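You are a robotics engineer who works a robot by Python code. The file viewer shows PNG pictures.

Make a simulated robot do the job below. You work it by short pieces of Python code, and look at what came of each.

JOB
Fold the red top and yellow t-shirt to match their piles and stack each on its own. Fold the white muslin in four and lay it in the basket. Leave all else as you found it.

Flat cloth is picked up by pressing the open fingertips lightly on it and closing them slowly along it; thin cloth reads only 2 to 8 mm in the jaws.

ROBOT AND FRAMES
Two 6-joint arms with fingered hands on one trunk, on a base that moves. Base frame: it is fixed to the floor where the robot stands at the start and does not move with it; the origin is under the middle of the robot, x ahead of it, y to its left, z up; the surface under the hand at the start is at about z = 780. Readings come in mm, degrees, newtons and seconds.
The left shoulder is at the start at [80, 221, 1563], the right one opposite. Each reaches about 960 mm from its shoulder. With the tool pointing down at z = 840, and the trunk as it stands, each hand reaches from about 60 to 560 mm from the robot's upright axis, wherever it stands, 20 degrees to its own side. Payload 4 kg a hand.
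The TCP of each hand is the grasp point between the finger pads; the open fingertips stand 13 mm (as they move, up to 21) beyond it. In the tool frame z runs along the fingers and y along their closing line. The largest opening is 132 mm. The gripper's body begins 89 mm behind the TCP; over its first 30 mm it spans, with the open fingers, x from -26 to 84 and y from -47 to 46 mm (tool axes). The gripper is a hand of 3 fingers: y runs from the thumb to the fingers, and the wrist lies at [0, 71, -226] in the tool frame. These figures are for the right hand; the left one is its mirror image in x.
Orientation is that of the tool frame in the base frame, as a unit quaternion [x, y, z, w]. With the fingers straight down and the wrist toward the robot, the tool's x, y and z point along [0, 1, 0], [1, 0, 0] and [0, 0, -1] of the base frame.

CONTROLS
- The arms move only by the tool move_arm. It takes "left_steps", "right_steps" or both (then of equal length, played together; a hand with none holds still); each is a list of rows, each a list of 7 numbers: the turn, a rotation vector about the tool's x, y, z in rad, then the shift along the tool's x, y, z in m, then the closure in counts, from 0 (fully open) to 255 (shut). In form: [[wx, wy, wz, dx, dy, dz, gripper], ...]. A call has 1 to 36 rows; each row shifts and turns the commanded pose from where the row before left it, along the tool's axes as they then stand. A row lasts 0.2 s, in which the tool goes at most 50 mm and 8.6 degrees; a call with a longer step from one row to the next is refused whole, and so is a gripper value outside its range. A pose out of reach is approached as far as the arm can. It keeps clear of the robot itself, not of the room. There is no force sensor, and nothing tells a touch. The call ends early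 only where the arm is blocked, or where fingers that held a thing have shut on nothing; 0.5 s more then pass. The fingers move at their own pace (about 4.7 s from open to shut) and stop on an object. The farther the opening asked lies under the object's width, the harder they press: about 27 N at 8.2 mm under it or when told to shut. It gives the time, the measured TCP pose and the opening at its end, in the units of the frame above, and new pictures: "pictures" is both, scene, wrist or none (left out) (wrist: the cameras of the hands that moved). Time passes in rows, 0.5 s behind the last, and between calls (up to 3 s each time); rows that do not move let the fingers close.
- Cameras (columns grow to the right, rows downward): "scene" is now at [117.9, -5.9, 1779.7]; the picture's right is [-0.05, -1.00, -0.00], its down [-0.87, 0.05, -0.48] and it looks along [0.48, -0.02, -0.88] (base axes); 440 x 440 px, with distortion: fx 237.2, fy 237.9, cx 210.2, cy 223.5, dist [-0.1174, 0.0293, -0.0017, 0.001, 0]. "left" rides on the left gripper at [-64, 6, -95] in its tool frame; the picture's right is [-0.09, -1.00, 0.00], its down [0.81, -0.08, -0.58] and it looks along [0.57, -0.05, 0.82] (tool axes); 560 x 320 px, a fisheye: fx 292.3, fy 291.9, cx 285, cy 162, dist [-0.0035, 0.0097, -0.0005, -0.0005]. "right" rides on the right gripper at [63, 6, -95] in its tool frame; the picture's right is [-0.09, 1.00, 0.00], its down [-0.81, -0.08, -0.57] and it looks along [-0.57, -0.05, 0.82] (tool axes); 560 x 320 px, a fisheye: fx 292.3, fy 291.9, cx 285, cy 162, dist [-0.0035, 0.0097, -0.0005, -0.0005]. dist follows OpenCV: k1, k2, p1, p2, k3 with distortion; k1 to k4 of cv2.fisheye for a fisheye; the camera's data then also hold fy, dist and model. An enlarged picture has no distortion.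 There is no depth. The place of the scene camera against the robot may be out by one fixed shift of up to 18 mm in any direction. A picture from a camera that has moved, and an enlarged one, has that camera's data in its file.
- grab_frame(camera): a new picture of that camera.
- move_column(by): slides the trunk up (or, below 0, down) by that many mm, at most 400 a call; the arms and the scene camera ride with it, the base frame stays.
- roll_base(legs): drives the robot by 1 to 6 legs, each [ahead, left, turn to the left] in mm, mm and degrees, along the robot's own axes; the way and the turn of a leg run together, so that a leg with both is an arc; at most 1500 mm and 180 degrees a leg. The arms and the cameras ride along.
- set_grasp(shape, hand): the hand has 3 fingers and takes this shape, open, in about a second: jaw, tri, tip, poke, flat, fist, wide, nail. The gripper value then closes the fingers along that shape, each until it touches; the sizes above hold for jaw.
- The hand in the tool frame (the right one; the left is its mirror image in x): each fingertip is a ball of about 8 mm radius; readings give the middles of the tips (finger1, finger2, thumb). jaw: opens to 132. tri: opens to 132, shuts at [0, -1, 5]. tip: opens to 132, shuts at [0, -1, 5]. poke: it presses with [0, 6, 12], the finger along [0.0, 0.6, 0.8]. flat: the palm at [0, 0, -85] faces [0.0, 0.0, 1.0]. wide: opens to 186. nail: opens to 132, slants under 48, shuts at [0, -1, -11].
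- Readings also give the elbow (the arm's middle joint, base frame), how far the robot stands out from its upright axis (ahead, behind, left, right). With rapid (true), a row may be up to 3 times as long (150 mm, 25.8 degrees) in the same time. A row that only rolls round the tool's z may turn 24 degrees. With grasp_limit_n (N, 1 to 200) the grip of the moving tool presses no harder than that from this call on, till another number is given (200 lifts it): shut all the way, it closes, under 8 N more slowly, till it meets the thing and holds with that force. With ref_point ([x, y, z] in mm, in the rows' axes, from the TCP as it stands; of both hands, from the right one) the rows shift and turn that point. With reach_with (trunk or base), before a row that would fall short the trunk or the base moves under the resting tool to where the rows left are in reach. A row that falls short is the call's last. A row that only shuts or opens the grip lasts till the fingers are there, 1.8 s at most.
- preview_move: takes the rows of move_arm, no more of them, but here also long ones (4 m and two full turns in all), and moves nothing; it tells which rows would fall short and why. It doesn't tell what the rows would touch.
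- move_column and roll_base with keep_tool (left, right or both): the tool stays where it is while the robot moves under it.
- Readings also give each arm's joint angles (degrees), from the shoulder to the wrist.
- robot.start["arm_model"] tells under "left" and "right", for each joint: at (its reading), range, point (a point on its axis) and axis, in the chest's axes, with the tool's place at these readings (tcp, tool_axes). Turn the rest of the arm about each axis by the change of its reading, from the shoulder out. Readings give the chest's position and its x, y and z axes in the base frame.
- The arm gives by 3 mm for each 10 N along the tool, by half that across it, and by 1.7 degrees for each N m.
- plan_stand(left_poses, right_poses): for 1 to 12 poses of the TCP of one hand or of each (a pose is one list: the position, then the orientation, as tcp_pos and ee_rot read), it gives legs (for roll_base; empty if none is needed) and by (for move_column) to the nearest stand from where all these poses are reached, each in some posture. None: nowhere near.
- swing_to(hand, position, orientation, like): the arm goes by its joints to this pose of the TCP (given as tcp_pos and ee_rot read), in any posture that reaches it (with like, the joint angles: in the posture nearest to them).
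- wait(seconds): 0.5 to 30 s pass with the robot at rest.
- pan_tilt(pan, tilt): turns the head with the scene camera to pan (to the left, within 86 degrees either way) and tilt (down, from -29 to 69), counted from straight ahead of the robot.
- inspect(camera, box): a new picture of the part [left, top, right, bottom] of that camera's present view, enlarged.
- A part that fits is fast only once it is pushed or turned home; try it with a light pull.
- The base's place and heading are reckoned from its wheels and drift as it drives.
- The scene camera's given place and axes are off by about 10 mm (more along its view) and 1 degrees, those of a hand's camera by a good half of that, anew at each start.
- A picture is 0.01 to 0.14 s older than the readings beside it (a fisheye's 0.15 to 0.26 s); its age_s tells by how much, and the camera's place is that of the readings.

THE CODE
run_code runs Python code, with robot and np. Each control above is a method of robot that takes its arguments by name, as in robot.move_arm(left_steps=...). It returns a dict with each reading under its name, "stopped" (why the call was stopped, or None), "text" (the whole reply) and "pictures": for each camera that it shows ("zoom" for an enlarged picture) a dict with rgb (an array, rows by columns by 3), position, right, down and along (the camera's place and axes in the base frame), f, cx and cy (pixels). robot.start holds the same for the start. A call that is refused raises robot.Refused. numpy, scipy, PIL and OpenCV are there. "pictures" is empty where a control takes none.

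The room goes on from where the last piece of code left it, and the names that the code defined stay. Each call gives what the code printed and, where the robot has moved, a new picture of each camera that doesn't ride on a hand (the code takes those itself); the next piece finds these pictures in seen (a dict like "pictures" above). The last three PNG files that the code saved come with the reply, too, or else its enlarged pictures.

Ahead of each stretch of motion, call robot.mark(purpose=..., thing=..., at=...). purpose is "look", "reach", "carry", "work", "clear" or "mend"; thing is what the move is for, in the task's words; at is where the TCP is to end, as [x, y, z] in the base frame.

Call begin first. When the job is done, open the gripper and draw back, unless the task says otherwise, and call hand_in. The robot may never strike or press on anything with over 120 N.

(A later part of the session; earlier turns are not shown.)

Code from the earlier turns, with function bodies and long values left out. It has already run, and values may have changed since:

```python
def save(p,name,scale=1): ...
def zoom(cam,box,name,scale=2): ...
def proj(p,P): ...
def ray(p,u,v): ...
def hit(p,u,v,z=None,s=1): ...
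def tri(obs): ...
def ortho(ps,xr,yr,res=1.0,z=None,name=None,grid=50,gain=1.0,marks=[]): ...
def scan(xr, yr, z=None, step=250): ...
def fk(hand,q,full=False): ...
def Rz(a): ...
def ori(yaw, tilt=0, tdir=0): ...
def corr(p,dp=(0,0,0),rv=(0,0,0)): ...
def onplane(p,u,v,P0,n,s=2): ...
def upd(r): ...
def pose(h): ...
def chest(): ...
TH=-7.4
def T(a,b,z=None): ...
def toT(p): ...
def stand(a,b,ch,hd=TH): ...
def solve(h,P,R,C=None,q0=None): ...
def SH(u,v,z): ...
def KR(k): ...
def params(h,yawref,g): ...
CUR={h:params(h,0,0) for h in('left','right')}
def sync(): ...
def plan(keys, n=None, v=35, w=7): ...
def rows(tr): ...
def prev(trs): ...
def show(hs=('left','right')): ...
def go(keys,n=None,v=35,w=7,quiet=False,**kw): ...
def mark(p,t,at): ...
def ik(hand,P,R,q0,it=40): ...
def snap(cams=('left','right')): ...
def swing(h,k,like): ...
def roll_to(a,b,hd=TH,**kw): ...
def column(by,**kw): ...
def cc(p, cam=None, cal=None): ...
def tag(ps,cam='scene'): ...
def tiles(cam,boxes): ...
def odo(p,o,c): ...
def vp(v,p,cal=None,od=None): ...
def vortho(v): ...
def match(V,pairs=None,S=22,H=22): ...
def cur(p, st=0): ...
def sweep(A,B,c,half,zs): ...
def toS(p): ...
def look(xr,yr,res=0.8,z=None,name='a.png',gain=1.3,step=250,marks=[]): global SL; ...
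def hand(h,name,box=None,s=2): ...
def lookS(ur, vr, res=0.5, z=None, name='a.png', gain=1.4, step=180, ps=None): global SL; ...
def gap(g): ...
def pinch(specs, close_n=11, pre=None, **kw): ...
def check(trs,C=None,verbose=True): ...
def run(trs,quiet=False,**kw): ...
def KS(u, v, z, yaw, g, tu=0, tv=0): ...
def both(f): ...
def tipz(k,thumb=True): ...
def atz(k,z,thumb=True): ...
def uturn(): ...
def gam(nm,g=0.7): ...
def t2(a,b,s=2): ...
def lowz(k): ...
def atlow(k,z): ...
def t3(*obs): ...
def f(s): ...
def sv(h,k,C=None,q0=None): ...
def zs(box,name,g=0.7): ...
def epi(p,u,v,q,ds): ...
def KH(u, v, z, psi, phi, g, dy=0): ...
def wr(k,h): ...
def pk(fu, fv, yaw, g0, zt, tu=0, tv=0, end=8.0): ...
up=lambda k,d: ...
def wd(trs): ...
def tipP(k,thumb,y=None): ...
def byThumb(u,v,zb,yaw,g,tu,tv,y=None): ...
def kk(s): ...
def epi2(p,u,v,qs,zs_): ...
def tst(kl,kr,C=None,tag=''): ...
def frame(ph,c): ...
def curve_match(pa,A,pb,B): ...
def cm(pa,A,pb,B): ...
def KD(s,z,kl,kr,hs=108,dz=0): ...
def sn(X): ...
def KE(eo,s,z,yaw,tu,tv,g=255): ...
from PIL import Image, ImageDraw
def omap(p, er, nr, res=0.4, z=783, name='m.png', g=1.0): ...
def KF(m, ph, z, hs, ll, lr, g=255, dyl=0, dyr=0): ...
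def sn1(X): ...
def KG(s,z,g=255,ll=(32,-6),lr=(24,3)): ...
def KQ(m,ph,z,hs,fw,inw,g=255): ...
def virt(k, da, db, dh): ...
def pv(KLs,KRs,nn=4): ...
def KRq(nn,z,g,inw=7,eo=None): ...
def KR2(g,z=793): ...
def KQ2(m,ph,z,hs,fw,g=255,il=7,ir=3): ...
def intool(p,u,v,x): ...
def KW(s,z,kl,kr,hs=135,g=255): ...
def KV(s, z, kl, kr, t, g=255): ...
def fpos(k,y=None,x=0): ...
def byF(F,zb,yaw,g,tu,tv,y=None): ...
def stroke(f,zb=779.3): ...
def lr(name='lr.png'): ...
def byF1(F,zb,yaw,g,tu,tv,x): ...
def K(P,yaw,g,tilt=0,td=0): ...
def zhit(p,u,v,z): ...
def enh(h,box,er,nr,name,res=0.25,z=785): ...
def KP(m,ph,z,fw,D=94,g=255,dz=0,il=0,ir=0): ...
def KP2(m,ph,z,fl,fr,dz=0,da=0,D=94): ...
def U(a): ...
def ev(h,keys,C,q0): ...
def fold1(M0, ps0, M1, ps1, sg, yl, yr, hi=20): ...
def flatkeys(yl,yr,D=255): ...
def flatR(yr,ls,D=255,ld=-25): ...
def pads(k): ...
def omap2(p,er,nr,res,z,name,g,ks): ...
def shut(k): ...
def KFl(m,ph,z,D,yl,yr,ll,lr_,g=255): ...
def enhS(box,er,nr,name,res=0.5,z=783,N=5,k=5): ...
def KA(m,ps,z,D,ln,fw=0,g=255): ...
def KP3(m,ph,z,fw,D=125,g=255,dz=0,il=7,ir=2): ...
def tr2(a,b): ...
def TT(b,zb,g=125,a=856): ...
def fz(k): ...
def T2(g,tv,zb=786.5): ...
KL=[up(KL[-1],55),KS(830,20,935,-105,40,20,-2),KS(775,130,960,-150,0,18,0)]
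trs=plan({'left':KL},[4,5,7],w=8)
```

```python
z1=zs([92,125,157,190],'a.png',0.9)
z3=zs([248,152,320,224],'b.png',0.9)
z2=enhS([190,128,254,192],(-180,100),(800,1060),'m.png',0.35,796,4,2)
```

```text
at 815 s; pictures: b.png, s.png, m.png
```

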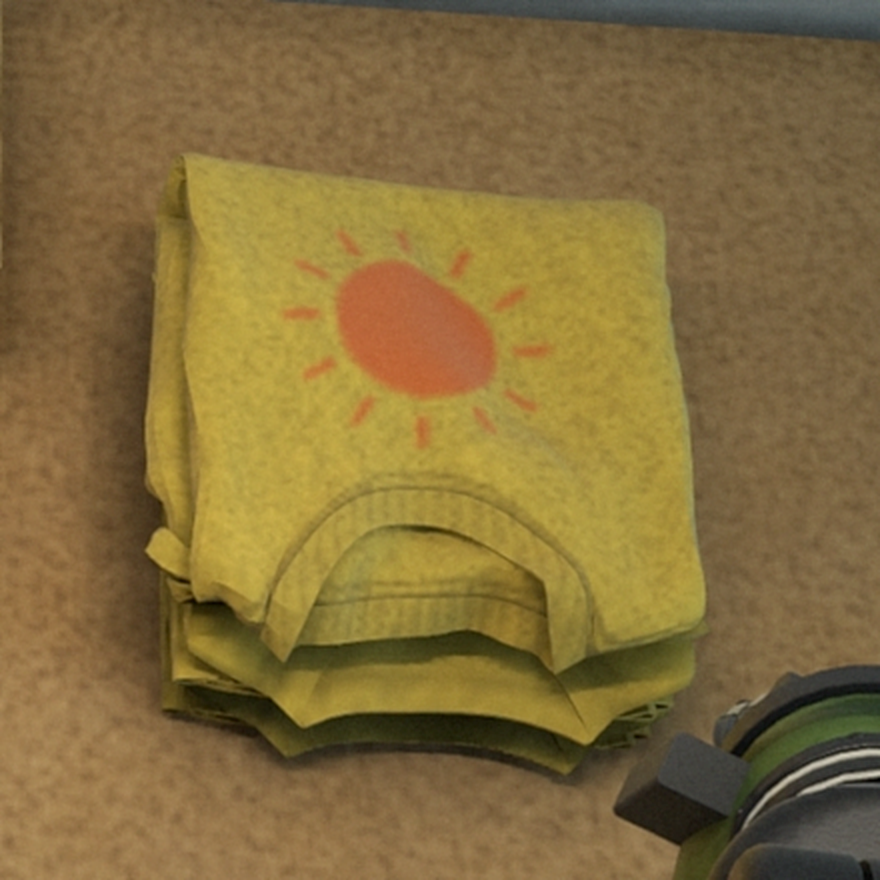

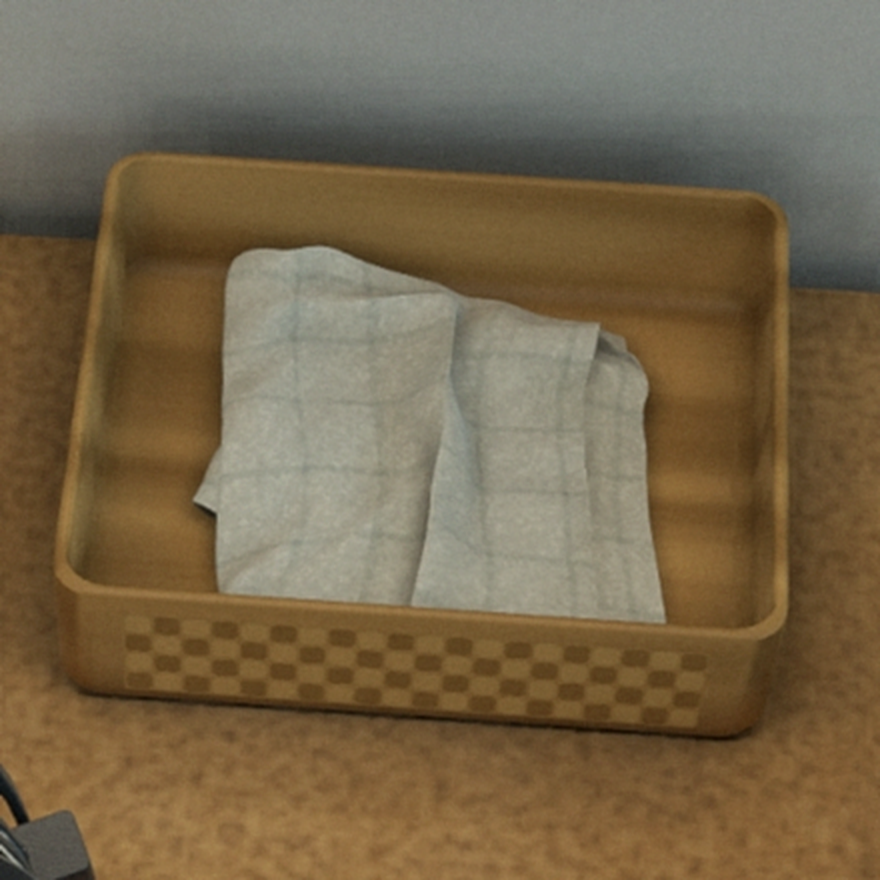

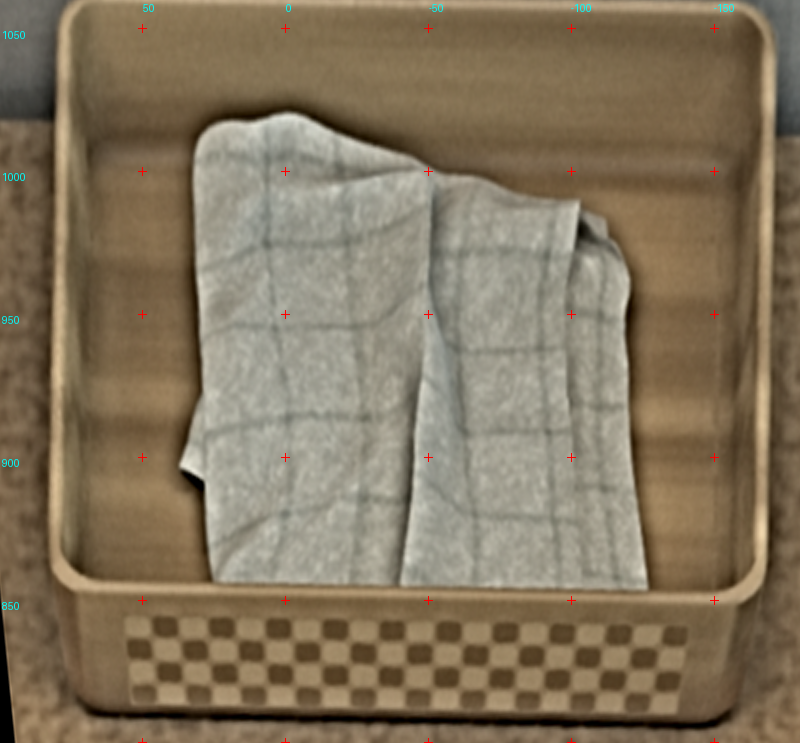

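```python
a=Image.open('a.png').resize((600,600)); b=Image.open('b.png').resize((600,600)); I=Image.new('RGB',(1200,600)); I.paste(a,(0,0)); I.paste(b,(600,0)); I.save('ab.png')
```

```text
at 815 s; pictures: ab.png
```

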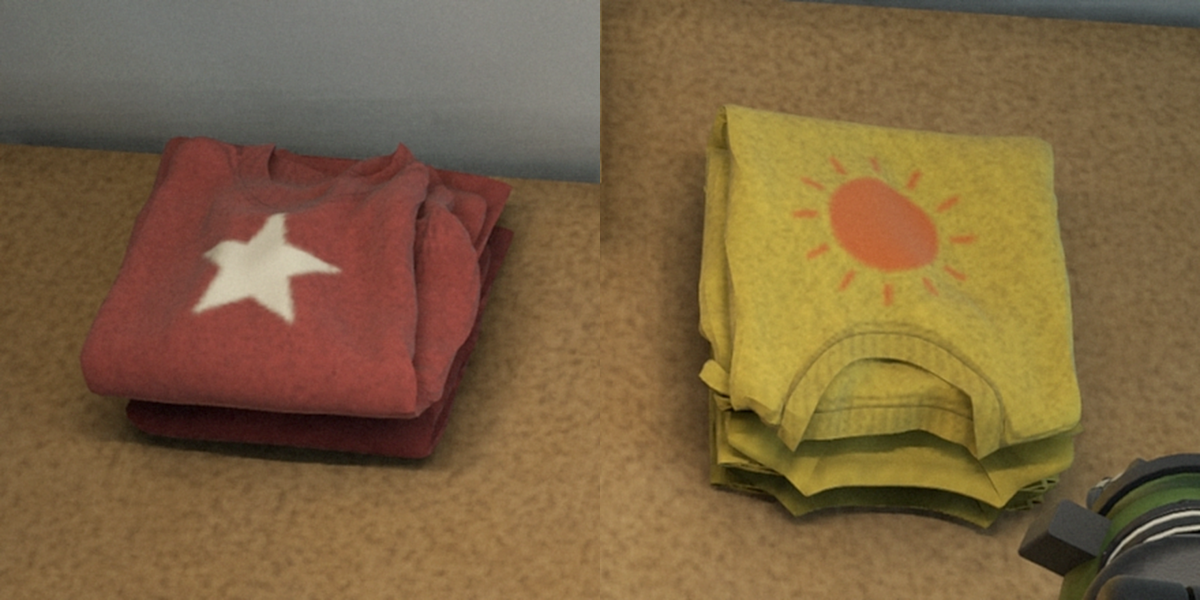

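Request:
hand_in()

```text
Handed in.
```

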